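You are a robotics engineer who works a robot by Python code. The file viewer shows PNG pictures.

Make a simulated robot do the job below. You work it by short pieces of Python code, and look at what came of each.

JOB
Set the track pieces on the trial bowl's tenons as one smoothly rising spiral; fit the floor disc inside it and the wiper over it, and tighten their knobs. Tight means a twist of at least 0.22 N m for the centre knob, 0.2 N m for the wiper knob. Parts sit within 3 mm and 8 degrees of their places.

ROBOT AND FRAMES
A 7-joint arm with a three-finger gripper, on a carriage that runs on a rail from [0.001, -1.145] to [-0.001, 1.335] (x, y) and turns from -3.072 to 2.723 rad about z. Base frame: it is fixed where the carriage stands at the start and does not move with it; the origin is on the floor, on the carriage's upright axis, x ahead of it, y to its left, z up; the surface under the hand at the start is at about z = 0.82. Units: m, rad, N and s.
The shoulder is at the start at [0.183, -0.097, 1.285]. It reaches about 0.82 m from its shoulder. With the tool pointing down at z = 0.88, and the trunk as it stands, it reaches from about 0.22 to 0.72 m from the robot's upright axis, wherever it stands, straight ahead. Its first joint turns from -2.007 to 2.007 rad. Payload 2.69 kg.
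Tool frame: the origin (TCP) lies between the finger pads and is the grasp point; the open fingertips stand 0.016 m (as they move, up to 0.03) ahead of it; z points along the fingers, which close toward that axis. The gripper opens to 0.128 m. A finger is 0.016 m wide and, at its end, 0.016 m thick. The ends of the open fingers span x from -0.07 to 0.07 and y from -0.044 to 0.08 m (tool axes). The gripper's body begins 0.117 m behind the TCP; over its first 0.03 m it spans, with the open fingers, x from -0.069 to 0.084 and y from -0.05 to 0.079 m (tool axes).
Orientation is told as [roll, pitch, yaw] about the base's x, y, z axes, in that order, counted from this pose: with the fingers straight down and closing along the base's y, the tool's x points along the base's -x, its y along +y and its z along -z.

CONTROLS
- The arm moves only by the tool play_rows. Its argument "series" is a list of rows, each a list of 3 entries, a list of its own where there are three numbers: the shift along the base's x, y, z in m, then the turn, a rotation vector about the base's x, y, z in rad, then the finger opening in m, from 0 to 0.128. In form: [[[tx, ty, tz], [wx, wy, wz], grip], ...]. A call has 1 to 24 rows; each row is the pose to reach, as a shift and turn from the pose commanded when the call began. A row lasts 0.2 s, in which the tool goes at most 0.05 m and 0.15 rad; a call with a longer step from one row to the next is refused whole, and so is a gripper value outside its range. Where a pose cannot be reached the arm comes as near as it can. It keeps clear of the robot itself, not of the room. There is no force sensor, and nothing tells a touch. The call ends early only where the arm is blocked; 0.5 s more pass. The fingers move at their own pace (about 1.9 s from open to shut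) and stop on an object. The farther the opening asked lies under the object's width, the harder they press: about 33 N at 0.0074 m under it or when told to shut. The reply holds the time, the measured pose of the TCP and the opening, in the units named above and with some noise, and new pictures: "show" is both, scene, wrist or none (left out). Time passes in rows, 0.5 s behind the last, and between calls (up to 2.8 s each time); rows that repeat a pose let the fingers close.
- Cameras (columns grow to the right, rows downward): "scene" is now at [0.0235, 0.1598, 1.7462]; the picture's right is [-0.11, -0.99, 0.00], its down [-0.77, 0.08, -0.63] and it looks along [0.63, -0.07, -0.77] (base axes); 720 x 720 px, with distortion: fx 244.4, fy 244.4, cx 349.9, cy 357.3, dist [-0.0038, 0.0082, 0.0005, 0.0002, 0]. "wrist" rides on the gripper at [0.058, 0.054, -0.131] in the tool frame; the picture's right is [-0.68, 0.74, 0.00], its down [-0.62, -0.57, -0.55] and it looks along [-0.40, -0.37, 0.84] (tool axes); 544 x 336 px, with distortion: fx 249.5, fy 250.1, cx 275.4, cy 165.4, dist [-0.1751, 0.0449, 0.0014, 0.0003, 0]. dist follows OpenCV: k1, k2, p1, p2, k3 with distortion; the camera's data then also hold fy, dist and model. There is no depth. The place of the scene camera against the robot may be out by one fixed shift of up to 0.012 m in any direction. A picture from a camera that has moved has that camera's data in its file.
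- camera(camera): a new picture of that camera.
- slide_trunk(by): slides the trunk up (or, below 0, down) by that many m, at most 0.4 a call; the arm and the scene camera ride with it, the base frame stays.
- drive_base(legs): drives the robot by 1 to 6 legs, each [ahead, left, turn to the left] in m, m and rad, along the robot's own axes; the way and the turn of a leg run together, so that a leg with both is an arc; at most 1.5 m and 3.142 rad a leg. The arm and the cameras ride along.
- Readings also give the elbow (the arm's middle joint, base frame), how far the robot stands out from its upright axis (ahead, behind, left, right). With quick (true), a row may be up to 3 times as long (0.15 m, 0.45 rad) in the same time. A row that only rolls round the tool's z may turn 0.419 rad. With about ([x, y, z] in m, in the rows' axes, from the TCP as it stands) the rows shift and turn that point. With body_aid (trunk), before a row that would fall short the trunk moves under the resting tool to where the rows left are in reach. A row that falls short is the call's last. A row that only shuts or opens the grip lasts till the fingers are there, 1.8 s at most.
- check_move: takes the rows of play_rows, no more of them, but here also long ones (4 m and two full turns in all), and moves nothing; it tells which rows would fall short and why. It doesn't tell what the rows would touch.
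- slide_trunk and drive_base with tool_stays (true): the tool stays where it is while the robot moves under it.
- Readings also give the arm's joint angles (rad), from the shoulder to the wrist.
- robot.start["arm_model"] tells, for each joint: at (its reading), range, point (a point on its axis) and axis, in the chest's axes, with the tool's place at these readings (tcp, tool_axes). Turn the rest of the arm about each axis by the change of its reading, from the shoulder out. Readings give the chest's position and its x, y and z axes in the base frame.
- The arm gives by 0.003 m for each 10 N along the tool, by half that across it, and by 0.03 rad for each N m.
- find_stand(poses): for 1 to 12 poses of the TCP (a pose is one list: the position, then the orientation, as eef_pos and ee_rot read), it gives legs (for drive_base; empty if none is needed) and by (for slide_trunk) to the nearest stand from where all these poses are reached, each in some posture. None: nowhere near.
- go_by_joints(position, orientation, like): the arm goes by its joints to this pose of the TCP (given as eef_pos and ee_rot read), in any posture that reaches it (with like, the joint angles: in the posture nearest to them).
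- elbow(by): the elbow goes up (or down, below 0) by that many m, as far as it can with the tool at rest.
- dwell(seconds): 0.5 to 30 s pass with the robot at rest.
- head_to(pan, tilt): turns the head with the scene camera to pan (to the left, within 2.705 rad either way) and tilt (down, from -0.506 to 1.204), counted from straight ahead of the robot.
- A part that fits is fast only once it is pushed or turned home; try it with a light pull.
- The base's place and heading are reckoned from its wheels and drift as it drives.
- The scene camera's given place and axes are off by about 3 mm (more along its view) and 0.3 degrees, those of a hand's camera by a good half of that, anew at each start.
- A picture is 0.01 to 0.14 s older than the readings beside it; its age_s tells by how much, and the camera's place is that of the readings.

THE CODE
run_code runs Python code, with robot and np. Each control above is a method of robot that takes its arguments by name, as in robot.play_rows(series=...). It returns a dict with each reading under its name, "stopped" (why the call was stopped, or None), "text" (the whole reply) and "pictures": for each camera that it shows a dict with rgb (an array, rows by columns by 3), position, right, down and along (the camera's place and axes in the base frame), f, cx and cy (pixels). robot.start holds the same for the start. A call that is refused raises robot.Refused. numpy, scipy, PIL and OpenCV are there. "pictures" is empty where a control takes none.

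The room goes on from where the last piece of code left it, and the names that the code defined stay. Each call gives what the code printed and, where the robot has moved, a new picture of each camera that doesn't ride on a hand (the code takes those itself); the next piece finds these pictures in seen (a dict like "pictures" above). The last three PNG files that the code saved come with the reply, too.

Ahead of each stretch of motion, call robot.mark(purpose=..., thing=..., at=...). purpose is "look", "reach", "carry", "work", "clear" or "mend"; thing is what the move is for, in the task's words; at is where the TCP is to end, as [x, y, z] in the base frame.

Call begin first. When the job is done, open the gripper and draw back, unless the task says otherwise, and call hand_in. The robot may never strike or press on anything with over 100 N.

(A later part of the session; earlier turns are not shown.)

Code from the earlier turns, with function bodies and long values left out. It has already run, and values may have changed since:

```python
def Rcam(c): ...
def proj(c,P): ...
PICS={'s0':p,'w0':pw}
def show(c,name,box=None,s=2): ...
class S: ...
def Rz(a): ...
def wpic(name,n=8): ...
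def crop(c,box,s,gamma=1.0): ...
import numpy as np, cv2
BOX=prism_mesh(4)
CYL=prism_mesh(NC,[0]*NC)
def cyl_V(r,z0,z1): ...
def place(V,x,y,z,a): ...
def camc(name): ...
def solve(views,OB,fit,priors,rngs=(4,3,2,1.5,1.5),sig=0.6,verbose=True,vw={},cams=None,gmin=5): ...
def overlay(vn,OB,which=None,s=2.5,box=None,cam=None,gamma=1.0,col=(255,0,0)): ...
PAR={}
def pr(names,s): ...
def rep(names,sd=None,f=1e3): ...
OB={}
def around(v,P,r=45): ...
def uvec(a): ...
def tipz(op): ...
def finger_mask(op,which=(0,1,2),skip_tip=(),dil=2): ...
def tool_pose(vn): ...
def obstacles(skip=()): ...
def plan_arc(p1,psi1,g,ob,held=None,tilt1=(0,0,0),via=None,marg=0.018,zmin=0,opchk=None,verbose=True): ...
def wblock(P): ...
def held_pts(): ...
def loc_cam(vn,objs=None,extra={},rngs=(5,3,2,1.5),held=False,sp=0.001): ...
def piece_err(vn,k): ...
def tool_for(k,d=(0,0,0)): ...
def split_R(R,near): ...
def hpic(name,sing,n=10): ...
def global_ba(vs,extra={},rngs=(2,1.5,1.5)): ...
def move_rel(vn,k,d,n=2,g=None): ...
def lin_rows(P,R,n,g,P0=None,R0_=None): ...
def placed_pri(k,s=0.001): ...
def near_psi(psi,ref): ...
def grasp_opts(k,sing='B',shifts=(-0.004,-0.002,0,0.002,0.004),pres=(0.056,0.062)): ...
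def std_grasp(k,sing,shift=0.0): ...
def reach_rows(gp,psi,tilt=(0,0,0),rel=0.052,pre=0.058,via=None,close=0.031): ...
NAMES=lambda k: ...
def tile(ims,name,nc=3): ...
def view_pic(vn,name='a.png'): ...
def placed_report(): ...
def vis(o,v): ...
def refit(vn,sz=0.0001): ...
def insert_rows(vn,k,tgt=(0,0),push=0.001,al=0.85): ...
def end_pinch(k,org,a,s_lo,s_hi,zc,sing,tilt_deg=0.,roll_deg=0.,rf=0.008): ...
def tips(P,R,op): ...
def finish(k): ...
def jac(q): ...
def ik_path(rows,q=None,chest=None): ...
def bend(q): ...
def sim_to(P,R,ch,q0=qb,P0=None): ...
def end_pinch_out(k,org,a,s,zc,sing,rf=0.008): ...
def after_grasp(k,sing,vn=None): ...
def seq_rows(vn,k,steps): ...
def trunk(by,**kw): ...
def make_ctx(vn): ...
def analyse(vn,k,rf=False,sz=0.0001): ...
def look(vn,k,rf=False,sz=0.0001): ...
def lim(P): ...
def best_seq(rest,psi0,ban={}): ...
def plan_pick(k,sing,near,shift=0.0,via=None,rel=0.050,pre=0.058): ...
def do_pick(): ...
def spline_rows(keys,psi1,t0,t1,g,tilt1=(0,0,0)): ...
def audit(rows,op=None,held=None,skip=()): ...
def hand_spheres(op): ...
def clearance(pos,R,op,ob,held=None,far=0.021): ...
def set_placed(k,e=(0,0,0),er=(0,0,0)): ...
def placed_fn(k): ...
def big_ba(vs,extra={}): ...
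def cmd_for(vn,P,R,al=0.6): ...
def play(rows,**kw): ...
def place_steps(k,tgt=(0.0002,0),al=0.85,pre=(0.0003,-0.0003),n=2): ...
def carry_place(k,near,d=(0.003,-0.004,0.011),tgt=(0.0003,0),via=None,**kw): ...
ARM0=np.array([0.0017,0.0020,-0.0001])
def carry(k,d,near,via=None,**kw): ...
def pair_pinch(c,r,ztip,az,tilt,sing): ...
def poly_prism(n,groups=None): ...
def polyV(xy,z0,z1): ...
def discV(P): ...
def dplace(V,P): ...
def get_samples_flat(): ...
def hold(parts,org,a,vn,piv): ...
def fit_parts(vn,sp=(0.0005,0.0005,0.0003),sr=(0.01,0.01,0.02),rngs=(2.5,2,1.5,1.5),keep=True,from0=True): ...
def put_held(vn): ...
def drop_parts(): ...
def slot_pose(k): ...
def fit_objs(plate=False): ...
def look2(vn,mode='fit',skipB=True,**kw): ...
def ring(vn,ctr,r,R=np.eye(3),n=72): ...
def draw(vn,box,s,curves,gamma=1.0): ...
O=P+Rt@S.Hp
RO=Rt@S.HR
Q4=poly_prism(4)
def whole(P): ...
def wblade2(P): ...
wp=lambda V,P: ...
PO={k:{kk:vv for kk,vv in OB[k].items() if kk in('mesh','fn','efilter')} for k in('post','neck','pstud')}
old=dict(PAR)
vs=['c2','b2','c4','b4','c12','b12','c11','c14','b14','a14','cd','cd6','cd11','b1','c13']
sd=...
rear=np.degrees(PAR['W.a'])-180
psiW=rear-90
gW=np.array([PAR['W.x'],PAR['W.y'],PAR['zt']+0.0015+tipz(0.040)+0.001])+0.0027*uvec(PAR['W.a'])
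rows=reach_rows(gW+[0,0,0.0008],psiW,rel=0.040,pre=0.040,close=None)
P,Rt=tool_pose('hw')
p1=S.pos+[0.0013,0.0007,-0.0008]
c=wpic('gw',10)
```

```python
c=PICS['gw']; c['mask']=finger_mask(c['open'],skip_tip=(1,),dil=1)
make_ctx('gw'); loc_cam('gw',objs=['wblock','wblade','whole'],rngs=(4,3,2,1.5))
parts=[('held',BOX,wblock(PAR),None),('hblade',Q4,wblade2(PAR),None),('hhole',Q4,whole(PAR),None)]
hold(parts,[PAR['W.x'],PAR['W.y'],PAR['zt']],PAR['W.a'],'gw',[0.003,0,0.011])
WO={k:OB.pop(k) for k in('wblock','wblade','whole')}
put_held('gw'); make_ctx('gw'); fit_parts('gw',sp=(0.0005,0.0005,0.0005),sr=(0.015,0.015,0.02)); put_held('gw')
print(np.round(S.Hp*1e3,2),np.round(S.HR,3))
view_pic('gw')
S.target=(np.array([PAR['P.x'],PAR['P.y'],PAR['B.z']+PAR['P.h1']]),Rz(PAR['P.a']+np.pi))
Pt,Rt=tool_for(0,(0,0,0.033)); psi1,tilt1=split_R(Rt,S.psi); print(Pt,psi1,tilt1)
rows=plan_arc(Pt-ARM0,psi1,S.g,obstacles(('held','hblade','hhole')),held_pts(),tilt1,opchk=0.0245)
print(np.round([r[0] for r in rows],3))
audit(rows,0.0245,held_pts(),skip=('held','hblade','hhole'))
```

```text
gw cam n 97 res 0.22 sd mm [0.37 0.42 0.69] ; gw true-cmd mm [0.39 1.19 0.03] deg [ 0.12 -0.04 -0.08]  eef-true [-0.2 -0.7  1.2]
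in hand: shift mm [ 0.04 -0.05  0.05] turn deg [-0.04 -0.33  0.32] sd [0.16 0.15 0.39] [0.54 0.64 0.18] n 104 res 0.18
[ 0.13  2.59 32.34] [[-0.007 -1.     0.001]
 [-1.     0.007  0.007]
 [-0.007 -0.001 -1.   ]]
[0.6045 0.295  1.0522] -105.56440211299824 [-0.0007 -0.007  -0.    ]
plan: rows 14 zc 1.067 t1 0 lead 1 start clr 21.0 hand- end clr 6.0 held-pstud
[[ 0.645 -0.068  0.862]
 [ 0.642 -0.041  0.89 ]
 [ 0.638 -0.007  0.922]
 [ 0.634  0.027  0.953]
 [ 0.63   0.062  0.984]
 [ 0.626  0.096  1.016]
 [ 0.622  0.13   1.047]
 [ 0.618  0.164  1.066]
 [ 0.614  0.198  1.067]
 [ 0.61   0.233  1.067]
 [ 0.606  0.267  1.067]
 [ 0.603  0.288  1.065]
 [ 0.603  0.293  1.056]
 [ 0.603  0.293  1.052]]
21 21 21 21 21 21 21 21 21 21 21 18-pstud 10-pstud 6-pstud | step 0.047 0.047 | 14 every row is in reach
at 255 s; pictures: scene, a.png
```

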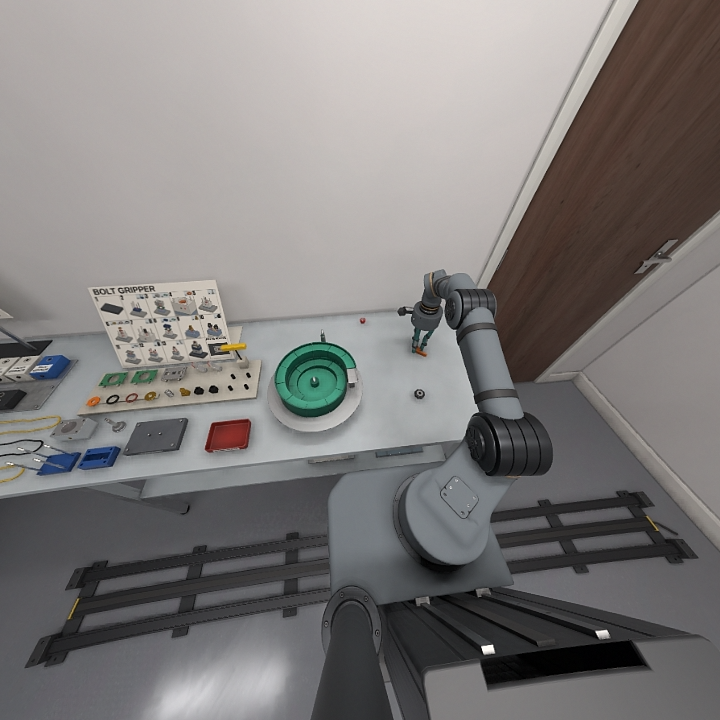

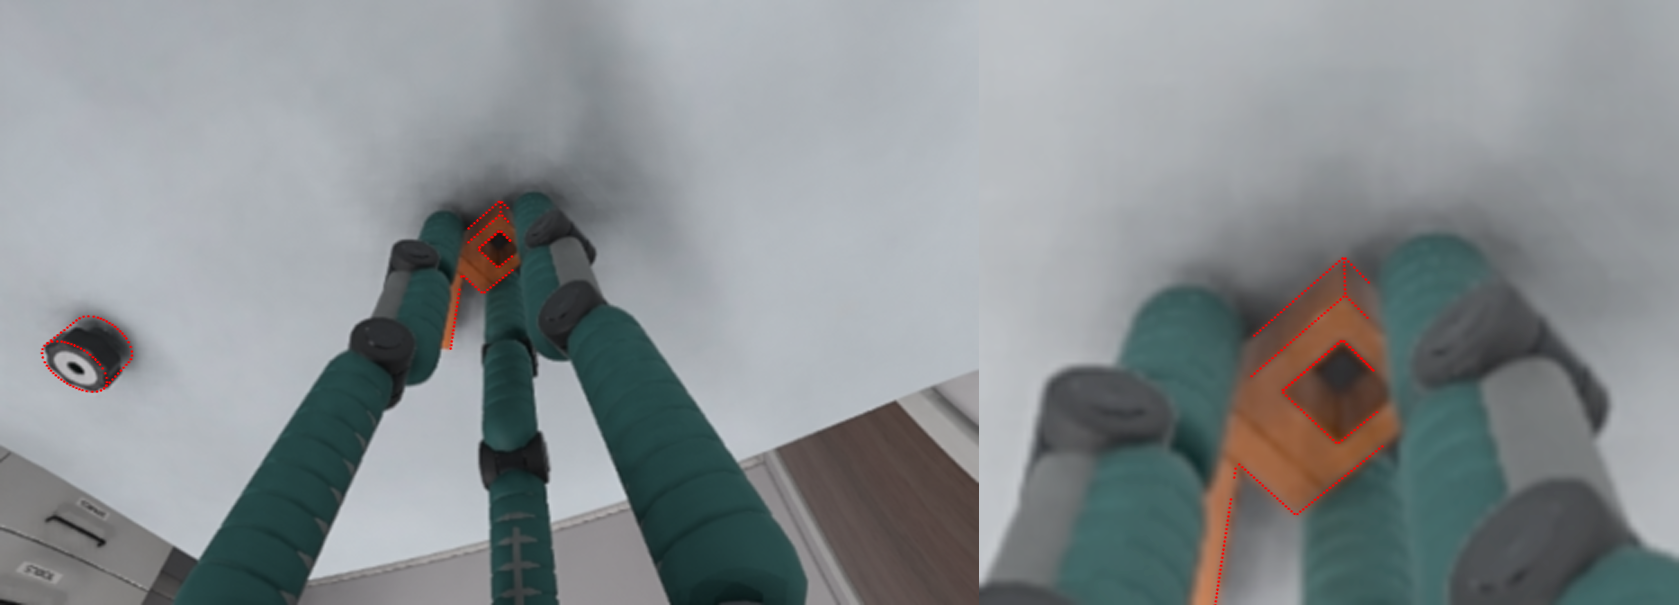

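```python
robot.mark(purpose='carry',thing='wiper',at=[0.6045,0.295,1.019])
rows[0]=(rows[0][0]+[0,-0.004,0.002],)+rows[0][1:]
play(rows); S.psi=psi1
e=look2('aw','fit',sp=(0.0005,0.0005,0.0003),sr=(0.015,0.015,0.02))
view_pic('aw')
```

```text
t 258.3 pos [0.6028, 0.2942, 1.0519] err [ 0.   1.2 -0.4] [ 0.2 -0.2  0.1] open 0.0245 q [ 0.43 -1.    0.85  0.77 -0.58  1.84  1.83] chest 1.1427
aw cam n 663 res 0.14 sd mm [0.18 0.31 0.28] ; aw true-cmd mm [ 1.53  2.16 -0.33] deg [ 0.18 -0.28  0.18]  eef-true [-1.5 -1.  -0. ]
in hand: shift mm [ 0.09 -0.01 -0.  ] turn deg [-0.3  -0.12  0.05] sd [0.12 0.11 0.27] [0.5  0.64 0.18] n 95 res 0.19
piece vs slot (out, ccw, up) mm [ 0.1  -0.25 32.74] deg [-0.51  0.43 -0.1 ]
at 258 s; pictures: scene, a.png
```

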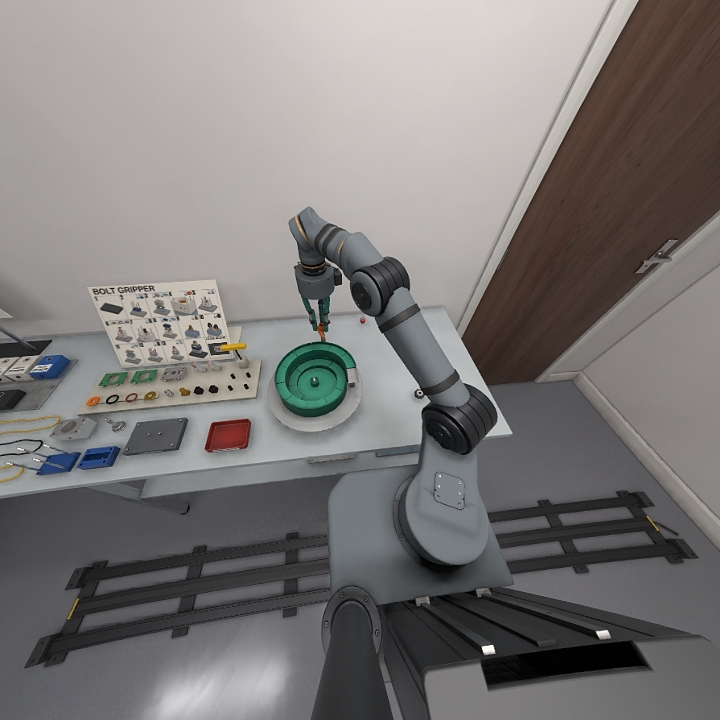

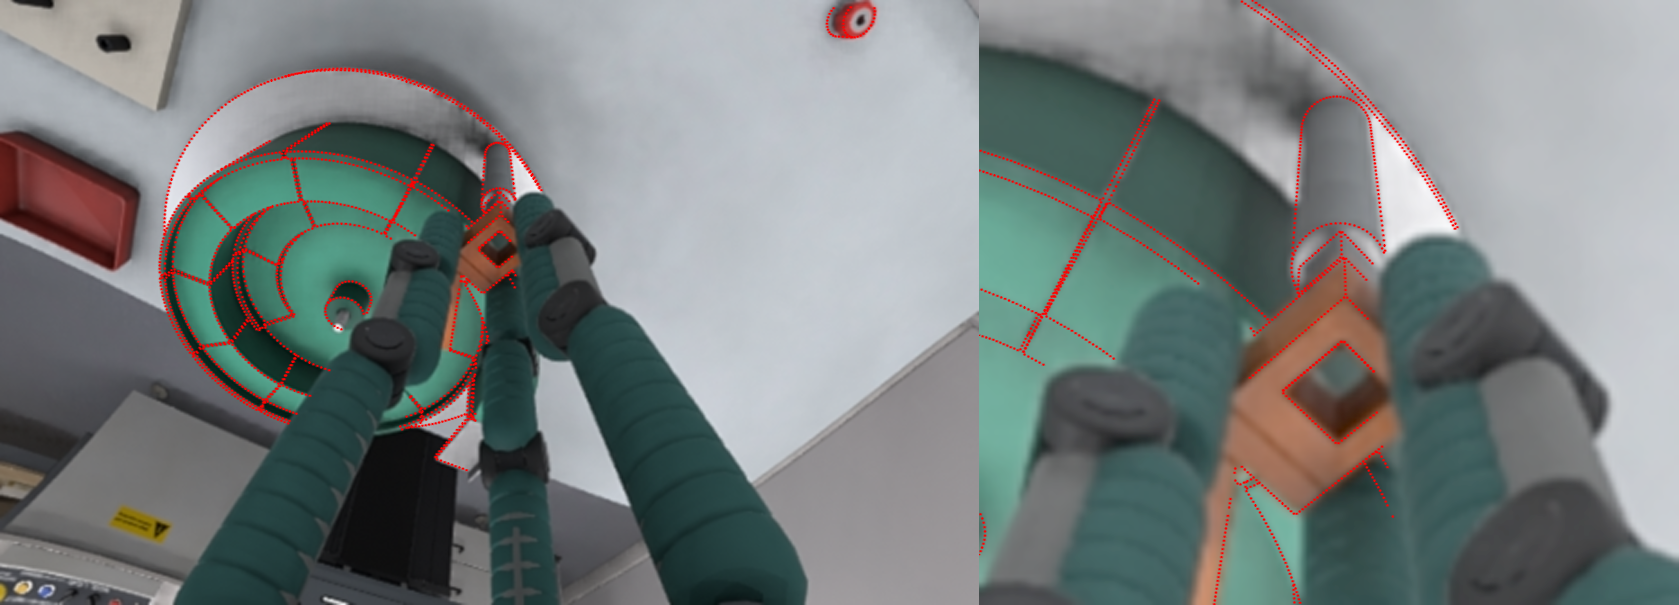

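```python
play(seq_rows(S.vn,0,[((0,0,0.0145),2,1.0)]))
e=look2('bw','check',sr=(0.01,0.01,0.02))
view_pic('bw')
```

```text
t 259.1 pos [0.6028, 0.2936, 1.0335] err [-0.3  0.6 -0.5] [ 0.  -0.3  0.1] open 0.0245 q [ 0.45 -1.02  0.88  0.78 -0.56  1.8   1.86] chest 1.1427
bw cam n 680 res 0.13 sd mm [0.16 0.32 0.25] ; bw true-cmd mm [1.23 2.49 0.52] deg [ 0.06 -0.3   0.06]  eef-true [-1.6 -1.9 -1.1]
in hand: shift mm [ 0.06  0.09 -0.16] turn deg [-0.1  -0.11 -0.13] sd [0.2  0.18 0.51] [0.4  0.49 0.17] n 94 res 0.13
piece vs slot (out, ccw, up) mm [ 0.34 -0.18 15.35] deg [ 0.1   0.06 -0.11]
at 259 s; pictures: scene, a.png
```

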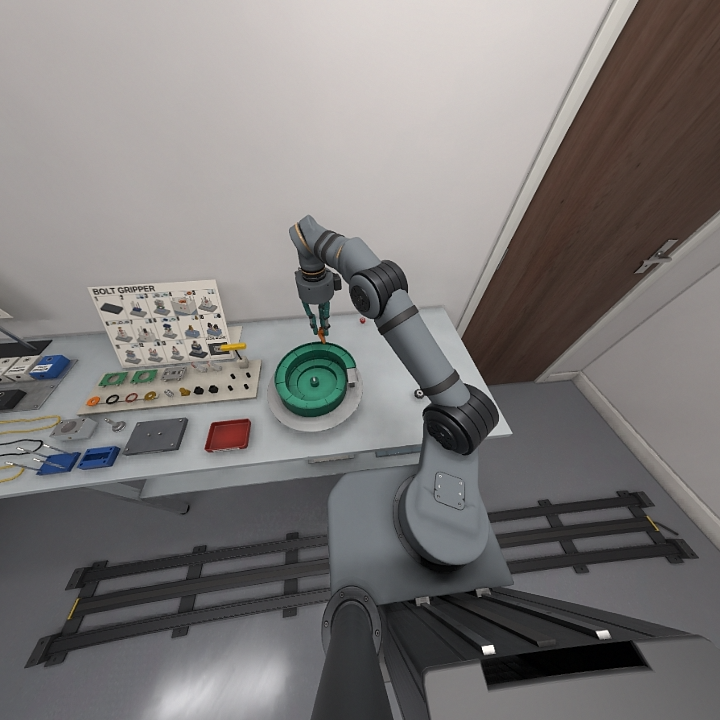

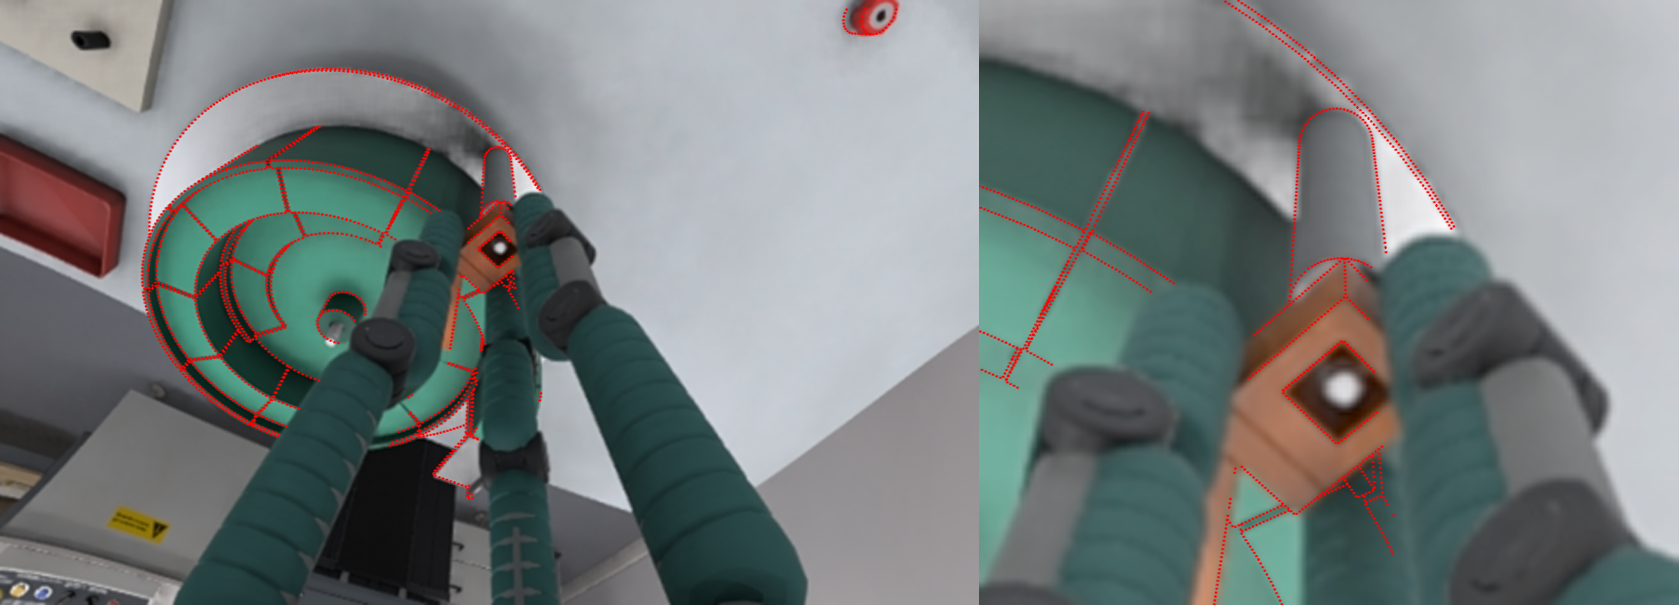

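```python
play(seq_rows(S.vn,0,[((0,0,0.008),2,1.0)]))
e=look2('cw','check',sr=(0.01,0.01,0.02))
```

```text
t 259.8 pos [0.6029, 0.2951, 1.0264] err [-0.5  2.4 -0.3] [-0.1 -0.2 -0. ] open 0.0245 q [ 0.47 -1.04  0.89  0.78 -0.55  1.77  1.87] chest 1.1427
cw cam n 726 res 0.14 sd mm [0.14 0.26 0.22] ; cw true-cmd mm [ 0.75  1.75 -0.16] deg [ 0.02 -0.29 -0.17]  eef-true [-1.3  0.7 -0.1]
in hand: shift mm [ 0.13  0.12 -0.1 ] turn deg [-0.24 -0.04 -0.09] sd [0.2  0.19 0.53] [0.42 0.49 0.18] n 95 res 0.17
piece vs slot (out, ccw, up) mm [0.28 0.88 7.32] deg [ 0.04 -0.01 -0.23]
at 260 s; pictures: scene
```

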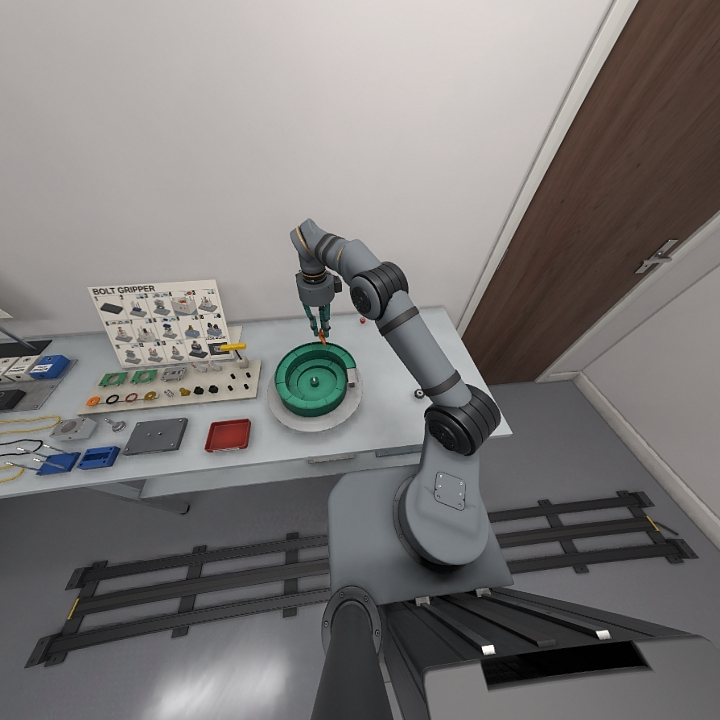

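```python
play(seq_rows(S.vn,0,[((0,0.0003,-0.0012),2,1.0)]))
e=look2('dw','check',sr=(0.01,0.01,0.02))
view_pic('dw')
K0=np.array([PAR['KB.x'],PAR['KB.y'],PAR['zt']+0.01])
vs=[]
for v in PICS:
    if 'cpos' not in PICS[v]: continue
    try: cc=camc(v)
    except Exception: continue
    u=proj(cc,K0)[0]; d=np.linalg.norm(cc['position']-K0); q=(K0-cc['position'])@Rcam(cc).T
    if 20<u[0]<524 and 20<u[1]<316 and d<0.31 and q[2]>0.5*d: vs.append(v); print(v,np.round(u),round(d,3),round(np.degrees(np.arcsin((cc['position']-K0)[2]/d))),end=' | ')
tile([crop(PICS[v],around(v,K0,34),5,0.5) for v in vs],'b.png',5)
```

```text
t 260.5 pos [0.6037, 0.2935, 1.0183] err [-0.1  0.4  0.1] [-0.1 -0.2 -0.2] open 0.0245 q [ 0.48 -1.06  0.91  0.78 -0.54  1.75  1.88] chest 1.1428
dw cam n 722 res 0.15 sd mm [0.13 0.25 0.22] ; dw true-cmd mm [1.03 1.88 0.5 ] deg [-0.03 -0.21 -0.34]  eef-true [-1.2 -1.5 -0.4]
in hand: shift mm [ 0.31  0.15 -0.01] turn deg [-0.65  0.45  0.09] sd [0.21 0.19 0.53] [0.43 0.5  0.18] n 96 res 0.4
piece vs slot (out, ccw, up) mm [-0.21  0.15 -0.54] deg [ 0.07 -0.06 -0.17]
h2 [ 65. 133.] 0.222 46 | p2 [ 31. 132.] 0.228 42 | q2 [124. 172.] 0.218 45 | g2 [ 82. 150.] 0.243 41 | g4 [430. 179.] 0.242 42 | g7 [351. 193.] 0.24 47 | g9 [281. 215.] 0.258 45 | g12 [369. 219.] 0.302 41 | g14 [203. 163.] 0.252 54 | hw [ 50. 195.] 0.295 31 | gw [ 50. 196.] 0.296 31 |
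at 260 s; pictures: scene, a.png, b.png
```

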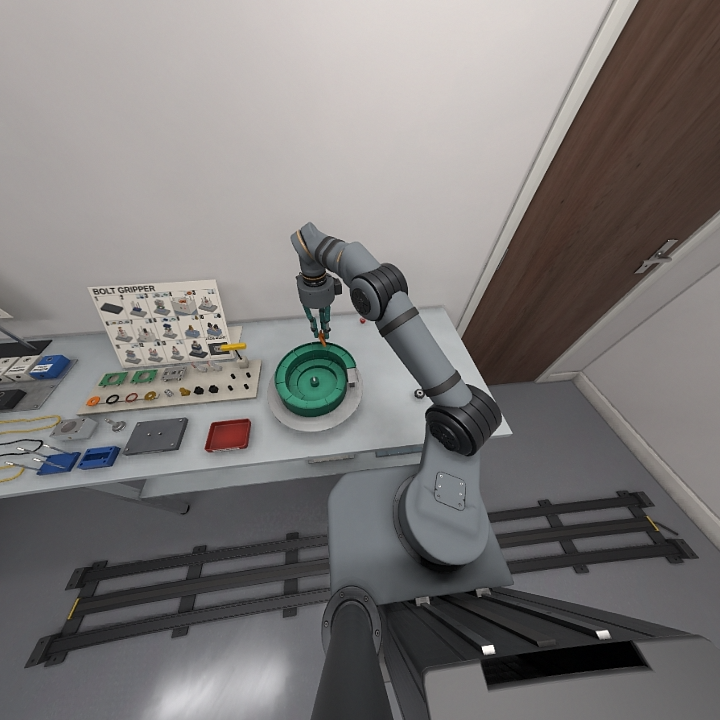

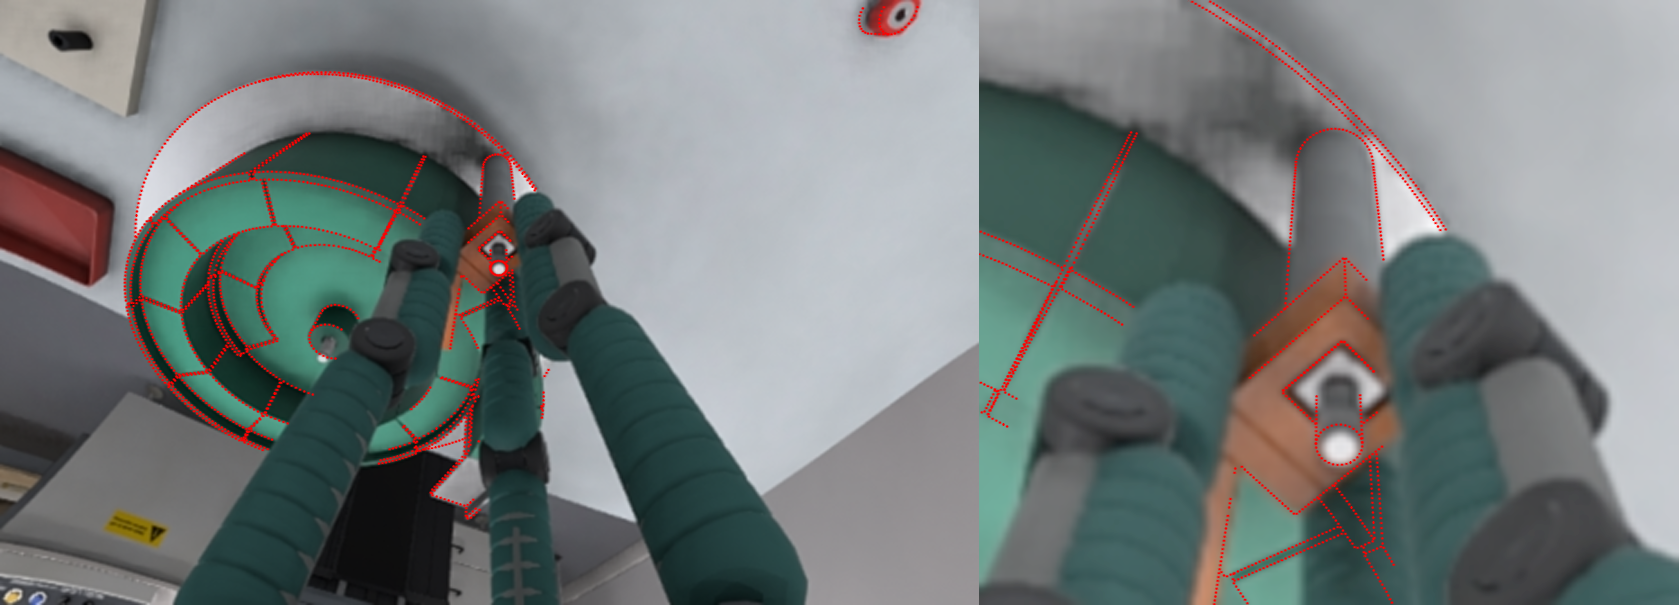

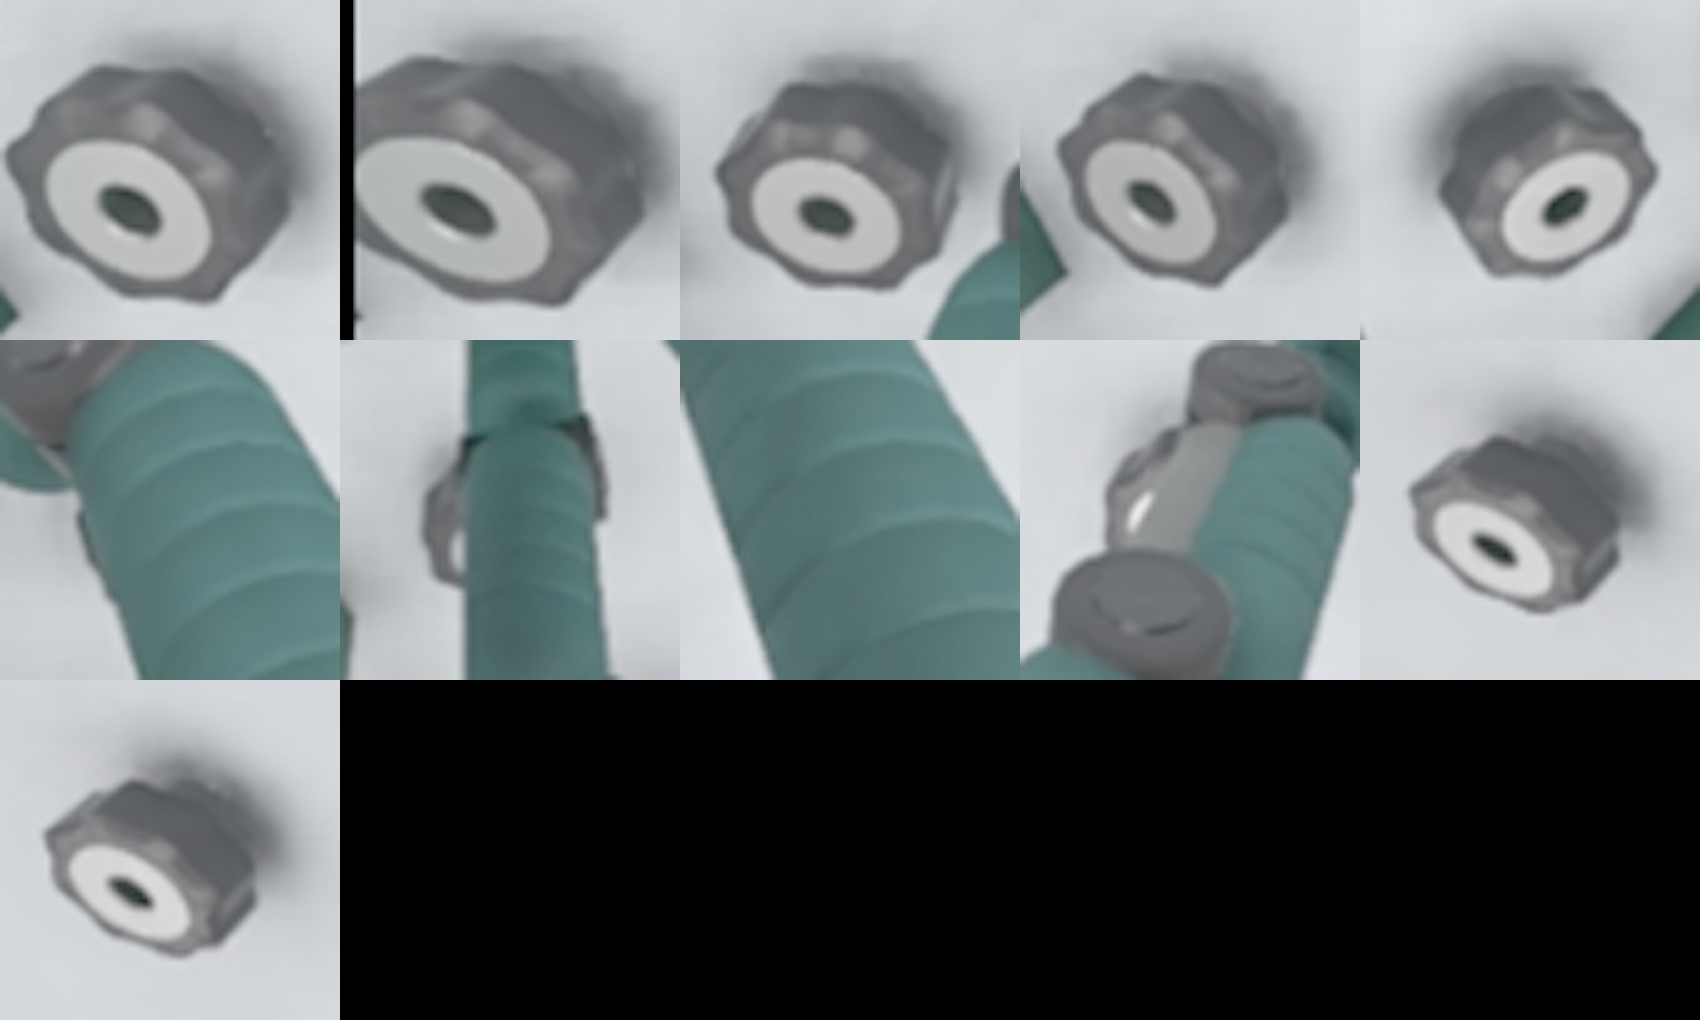

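```python
PAR.update({'KB.wr':0.011,'KB.br':0.004,'KB.h':0.0209,'KB.z0':0.008,'KB.z1':0.019,'KB.r':0.017,'KB.d':0.002,'KB.a':0.,'KB.cr':0.012})
def flat(r,z): return cyl_V(r,z-0.00005,z+0.00005)
def kobjs(K,zb):
    pl=lambda V,P: place(V,P[K+'.x'],P[K+'.y'],zb(P),0)
    return {K+'w':dict(mesh=CYL,fn=lambda P: pl(flat(P[K+'.wr'],P[K+'.h']),P)),K+'b':dict(mesh=CYL,fn=lambda P: pl(flat(P[K+'.br'],P[K+'.h']+0.0001),P))}
KO=kobjs('KB',lambda P:P['zt'])
vs=['h2','p2','q2','g2','g4','hw','gw']
sd,st_=solve(vs,KO,list(KO),pr(['KB.x','KB.y','KB.h','KB.wr','KB.br'],0.002),rngs=(3,2,1.5,1.5),verbose=False)
rep(['KB.x','KB.y','KB.h','KB.wr','KB.br'],sd)
# top-down rectified views at the lobes' height
def rectify(vn,ctr,z,half=0.025,n=400,gamma=0.5):
    g=np.linspace(-half,half,n); X,Y=np.meshgrid(g,-g); Pw=np.c_[X.ravel()+ctr[0],Y.ravel()+ctr[1],np.full(n*n,z)]
    u=proj(camc(vn),Pw).astype(np.float32); im=cv2.remap(PICS[vn]['rgb'],u[:,0].reshape(n,n),u[:,1].reshape(n,n),cv2.INTER_CUBIC)
    im=np.ascontiguousarray((255*(im/255.)**gamma).astype(np.uint8)); return im
def circ(im,r,half=0.025,col=(255,0,0)):
    n=im.shape[0]
    for a in np.arange(0,360,5): cv2.circle(im,(int(round((n-1)/2*(1+r/half*np.cos(np.radians(a))))),int(round((n-1)/2*(1-r/half*np.sin(np.radians(a)))))),1,col,-1)
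    return im
K0=np.array([PAR['KB.x'],PAR['KB.y'],PAR['zt']+0.01])
tile([circ(circ(rectify(v,K0,PAR['zt']+PAR['KB.h']-0.002),0.017),0.015,col=(0,0,255)) for v in vs],'a.png',4)
tile([overlay(v,KO,s=8,box=around(v,K0,34),gamma=0.45) for v in ['h2','q2','g4','hw','gw','g2']],'b.png',3)
```

```text
KB.x=433.39±0.04  KB.y=-23.77±0.05  KB.h=20.46±0.05  KB.wr=11.08±0.04  KB.br=4.46±0.04
at 260 s; pictures: a.png, b.png
```

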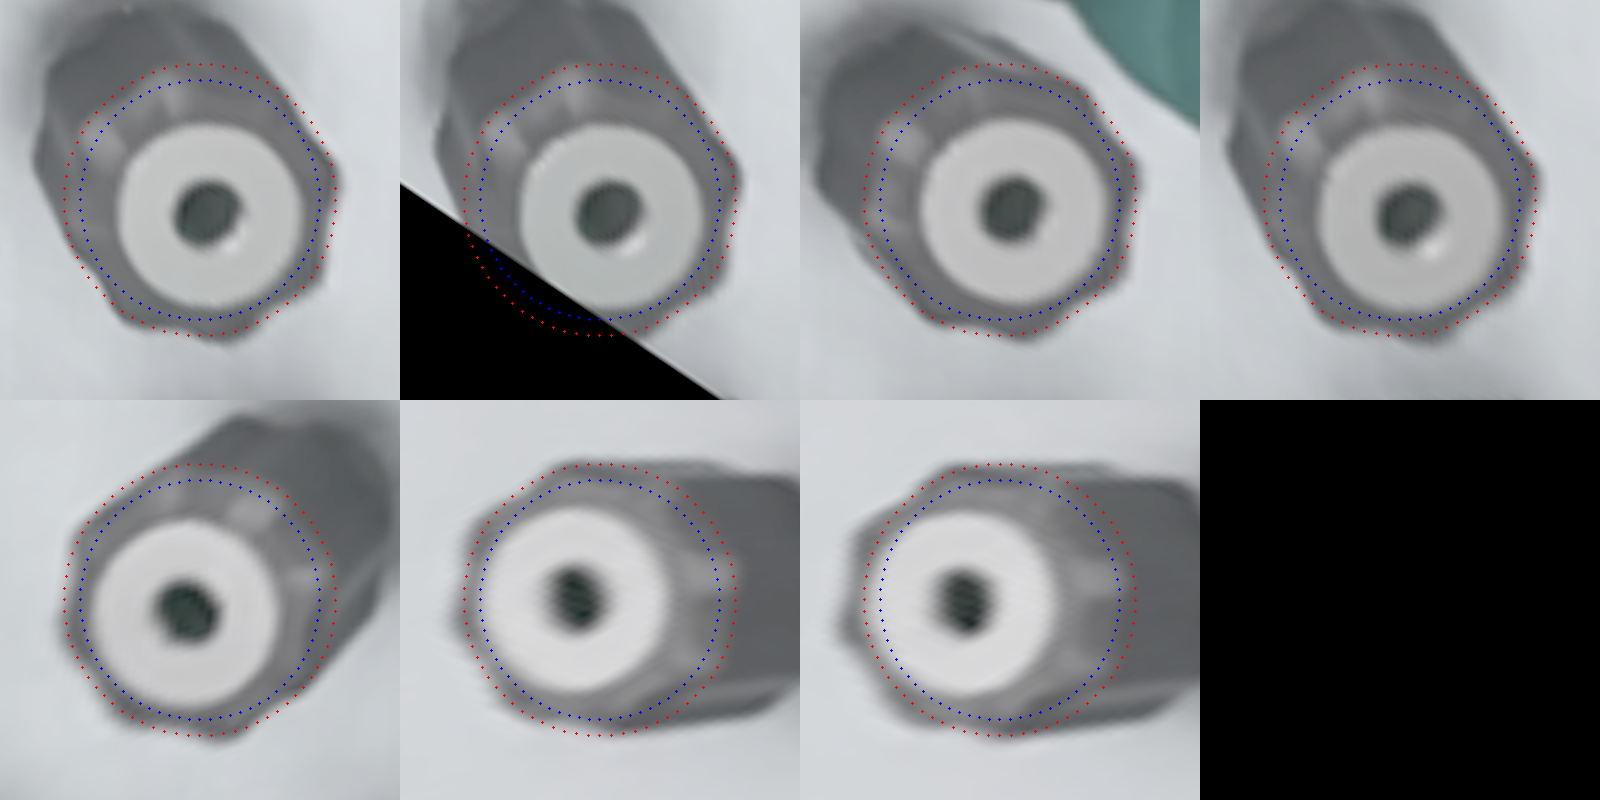

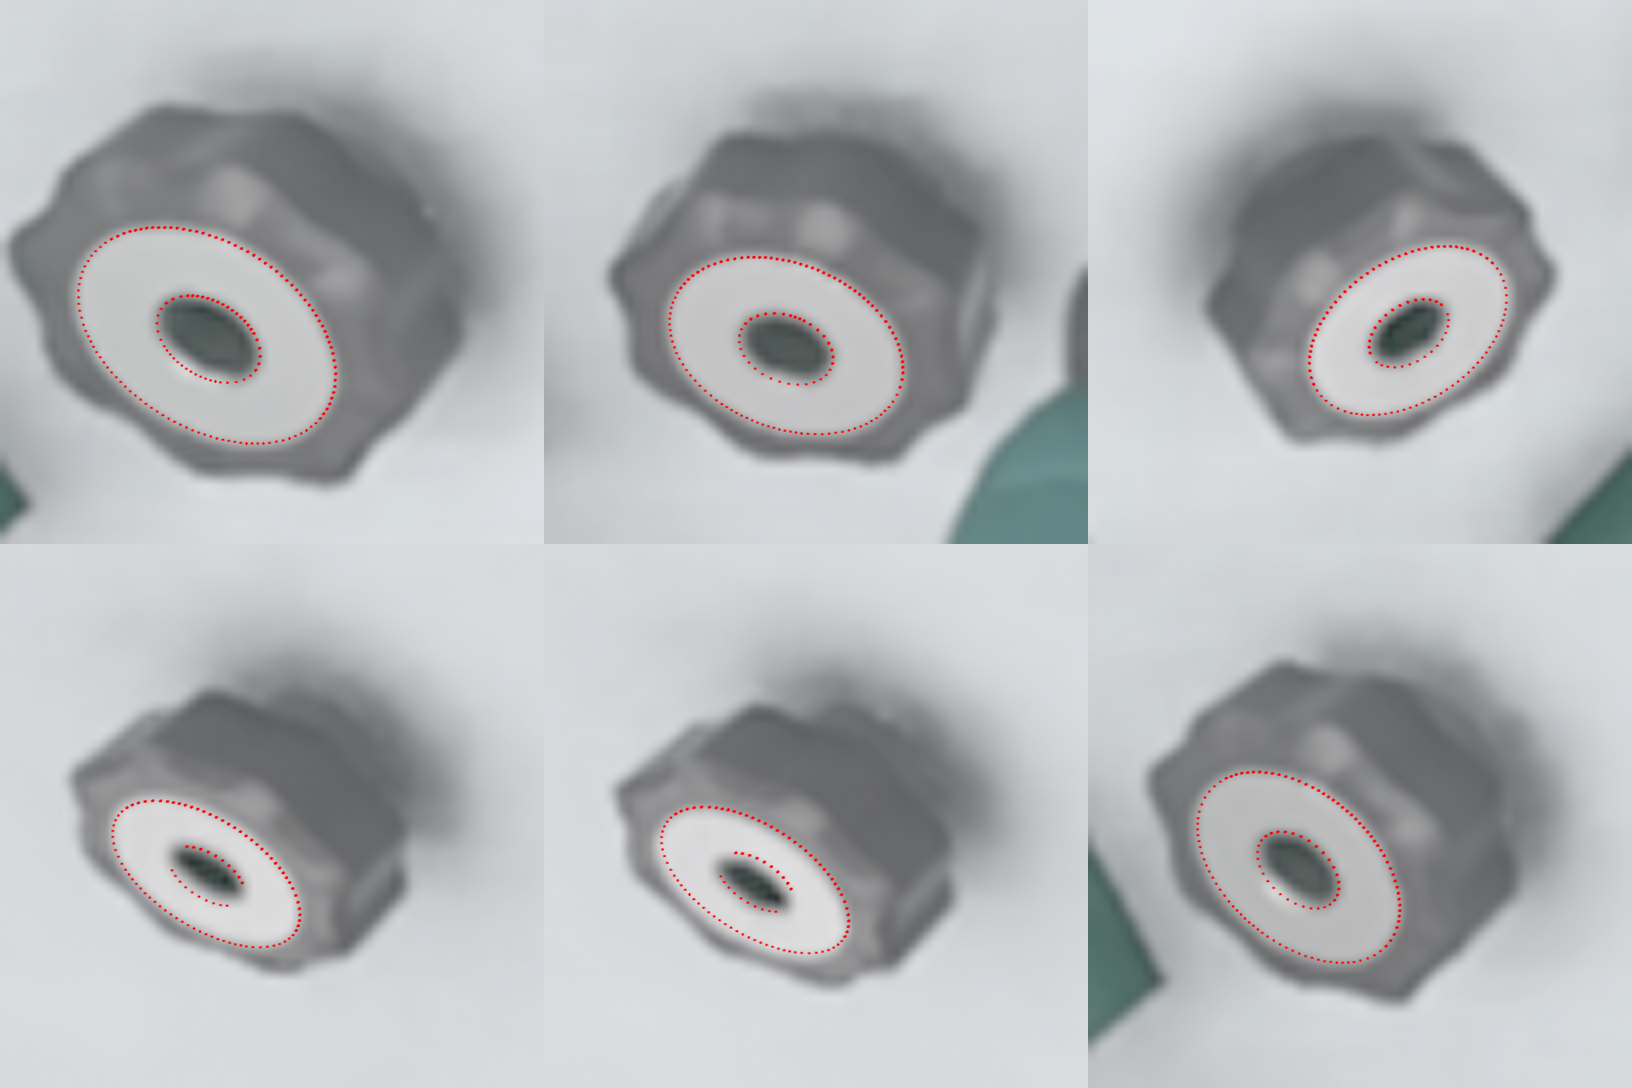

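```python
P,Rt=tool_pose('dw'); Ow=P+Rt@S.Hp; Rw=Rt@S.HR
drop_parts()
PAR['W.x'],PAR['W.y'],PAR['W.a'],PAR['W.z']=Ow[0],Ow[1],np.arctan2(Rw[1,0],Rw[0,0]),Ow[2]
wp=lambda V,P: place(V,P['W.x'],P['W.y'],P['W.z'],P['W.a'])
for k in('wblock','wblade'): OB[k]=dict(WO[k],since=len(PICS))
print(np.round(OB['wblade']['fn'](PAR)[:4],4))
PAR['KB.r']=0.0177
gK=np.array([PAR['KB.x'],PAR['KB.y'],PAR['zt']+0.002+tipz(0.048)+0.001])
rows=reach_rows(gK,46.5,rel=0.040,pre=0.048,close=None)
print(np.round([r[0] for r in rows],3))
audit(rows); print(np.round(ik_path(rows)[[0,-1]],2))
```

```text
[[0.5929 0.3085 0.9863]
 [0.5529 0.2923 0.9863]
 [0.5553 0.2864 0.9863]
 [0.5908 0.3008 0.9863]]
plan: rows 24 zc 1.063 t1 1 lead 2 start clr 7.6 hand-wblock end clr 4.2 hand-KB
[[ 0.604  0.293  1.018]
 [ 0.604  0.293  1.034]
 [ 0.601  0.288  1.061]
 [ 0.593  0.274  1.063]
 [ 0.584  0.257  1.063]
 [ 0.575  0.241  1.063]
 [ 0.567  0.224  1.063]
 [ 0.558  0.208  1.063]
 [ 0.549  0.191  1.063]
 [ 0.54   0.175  1.063]
 [ 0.531  0.158  1.063]
 [ 0.522  0.142  1.063]
 [ 0.513  0.125  1.063]
 [ 0.504  0.109  1.063]
 [ 0.495  0.092  1.063]
 [ 0.486  0.076  1.063]
 [ 0.478  0.059  1.063]
 [ 0.469  0.043  1.055]
 [ 0.46   0.026  1.029]
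 [ 0.451  0.01   0.994]
 [ 0.442 -0.007  0.959]
 [ 0.434 -0.021  0.924]
 [ 0.432 -0.026  0.89 ]
 [ 0.432 -0.026  0.862]
 [ 0.432 -0.026  0.853]]
6-wblock 6-wblock 16-wblock 21 21 21 21 21 21 21 21 21 21 21 21 21 21 21 21 21 21 21 21 6-KB 6-KB | step 0.04 0.137 | 25 every row is in reach
[[ 0.48 -1.06  0.91  0.79 -0.54  1.75  1.88  0.  ]
 [ 1.51 -1.59  0.77  1.9  -0.14  0.55 -0.87  0.  ]]
at 260 s; pictures: scene
```

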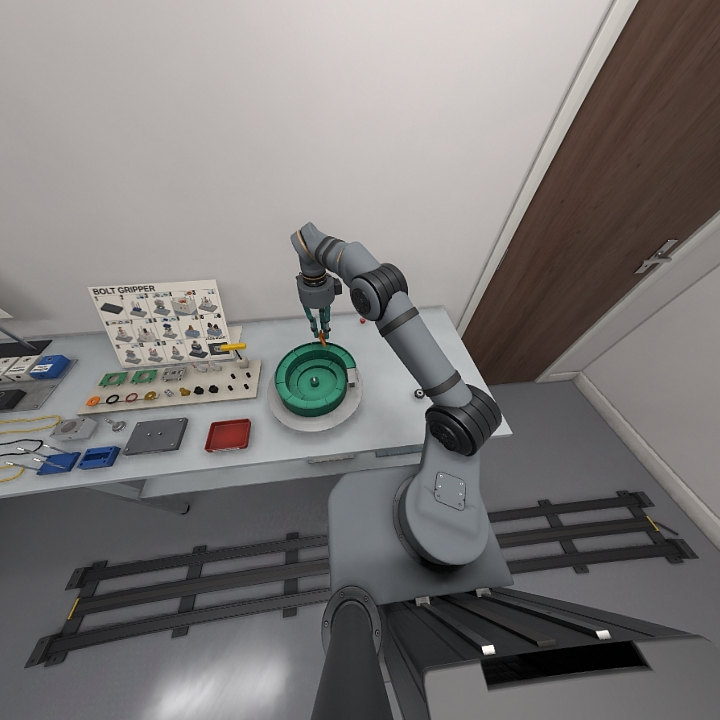

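```python
robot.mark(purpose='clear',thing='wiper',at=[0.601,0.288,1.061])
play(rows[:1])
robot.mark(purpose='reach',thing='centre knob',at=[round(float(x),4) for x in gK])
play(rows[1:]); S.psi=46.5
OB.update(KO); kb_cyl=OB.pop('KB')
c=wpic('hk',10); c['mask']=finger_mask(c['open'],skip_tip=(1,),dil=1)
make_ctx('hk'); loc_cam('hk',objs=list(KO),rngs=(5,3,2,1.5))
P,Rt=tool_pose('hk'); print('tcp - grasp point',np.round((P-gK)*1e3,2),'tips above table',np.round((tips(P,Rt,0.048)[:,2]-PAR['zt'])*1e3,1))
view_pic('hk')
```

```text
t 261.1 pos [0.603, 0.2936, 1.018] err [-0.8  0.5 -0.2] [-0.  -0.1  0. ] open 0.0406 q [ 0.48 -1.06  0.91  0.79 -0.54  1.74  1.88] chest 1.1427
t 266.4 pos [0.4308, -0.0244, 0.8529] err [-0.9  1.4  0.4] [-0.3 -0.1  0.1] open 0.0486 q [ 1.48 -1.57  0.76  1.92 -0.14  0.53 -0.86] chest 1.1422
hk cam n 128 res 0.14 sd mm [0.38 0.31 0.57] ; hk true-cmd mm [ 0.62  1.78 -1.39] deg [-0.07 -0.06 -0.11]  eef-true [-1.5 -0.4  1.8]
tcp - grasp point [-1.08 -0.22 -1.29] tips above table [0.7 0.7 0.7]
at 266 s; pictures: scene, a.png
```

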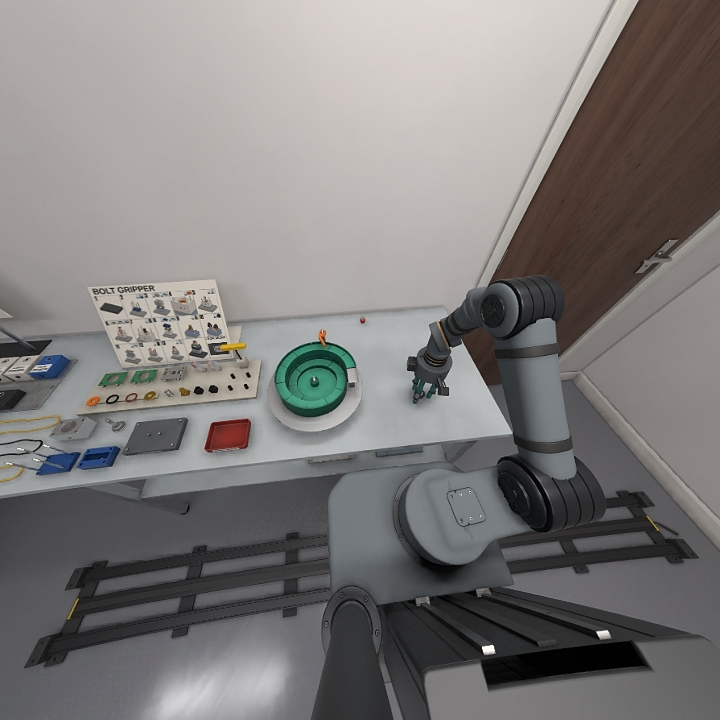

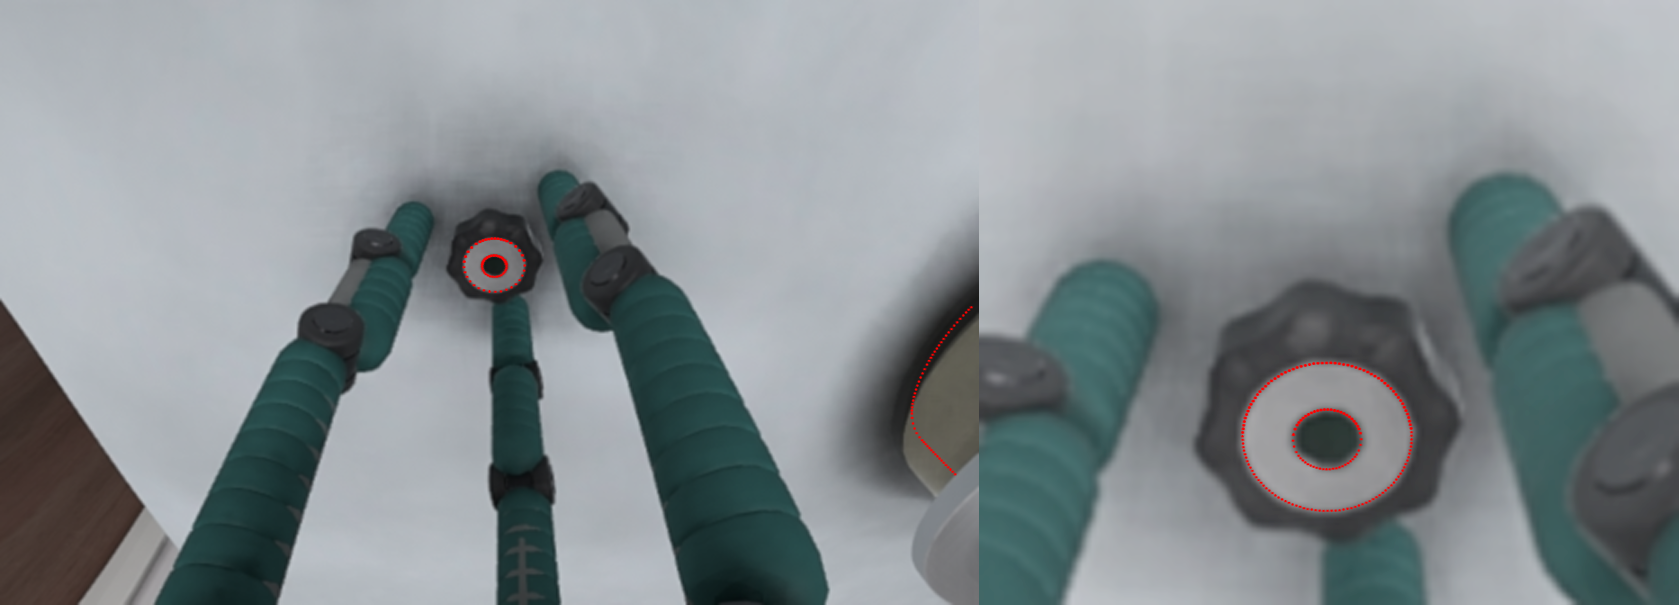

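```python
p1=S.pos+[0.0012,0.0002,0.0004]
play([(p1,S.R,0.041),(p1,S.R,0.024)])
c=wpic('gk',12); c['mask']=finger_mask(c['open'],skip_tip=(1,),dil=1)
make_ctx('gk'); loc_cam('gk',objs=list(KO),rngs=(4,3,2,1.5))
P,Rt=tool_pose('gk'); print('tcp - knob',np.round((P-[PAR['KB.x'],PAR['KB.y'],PAR['zt']])*1e3,2))
view_pic('gk')
```

```text
t 267.3 pos [0.4326, -0.0257, 0.853] err [-0.3 -0.1  0.1] [-0.3 -0.1  0.1] open 0.0336 q [ 1.48 -1.56  0.76  1.92 -0.14  0.53 -0.86] chest 1.1428
gk cam n 131 res 0.11 sd mm [0.37 0.31 0.57] ; gk true-cmd mm [ 1.16  2.21 -1.36] deg [-0.07 -0.11 -0.14]  eef-true [-1.5 -2.3  1.4]
tcp - knob [ 0.66  0.41 32.12]
at 267 s; pictures: scene, a.png
```

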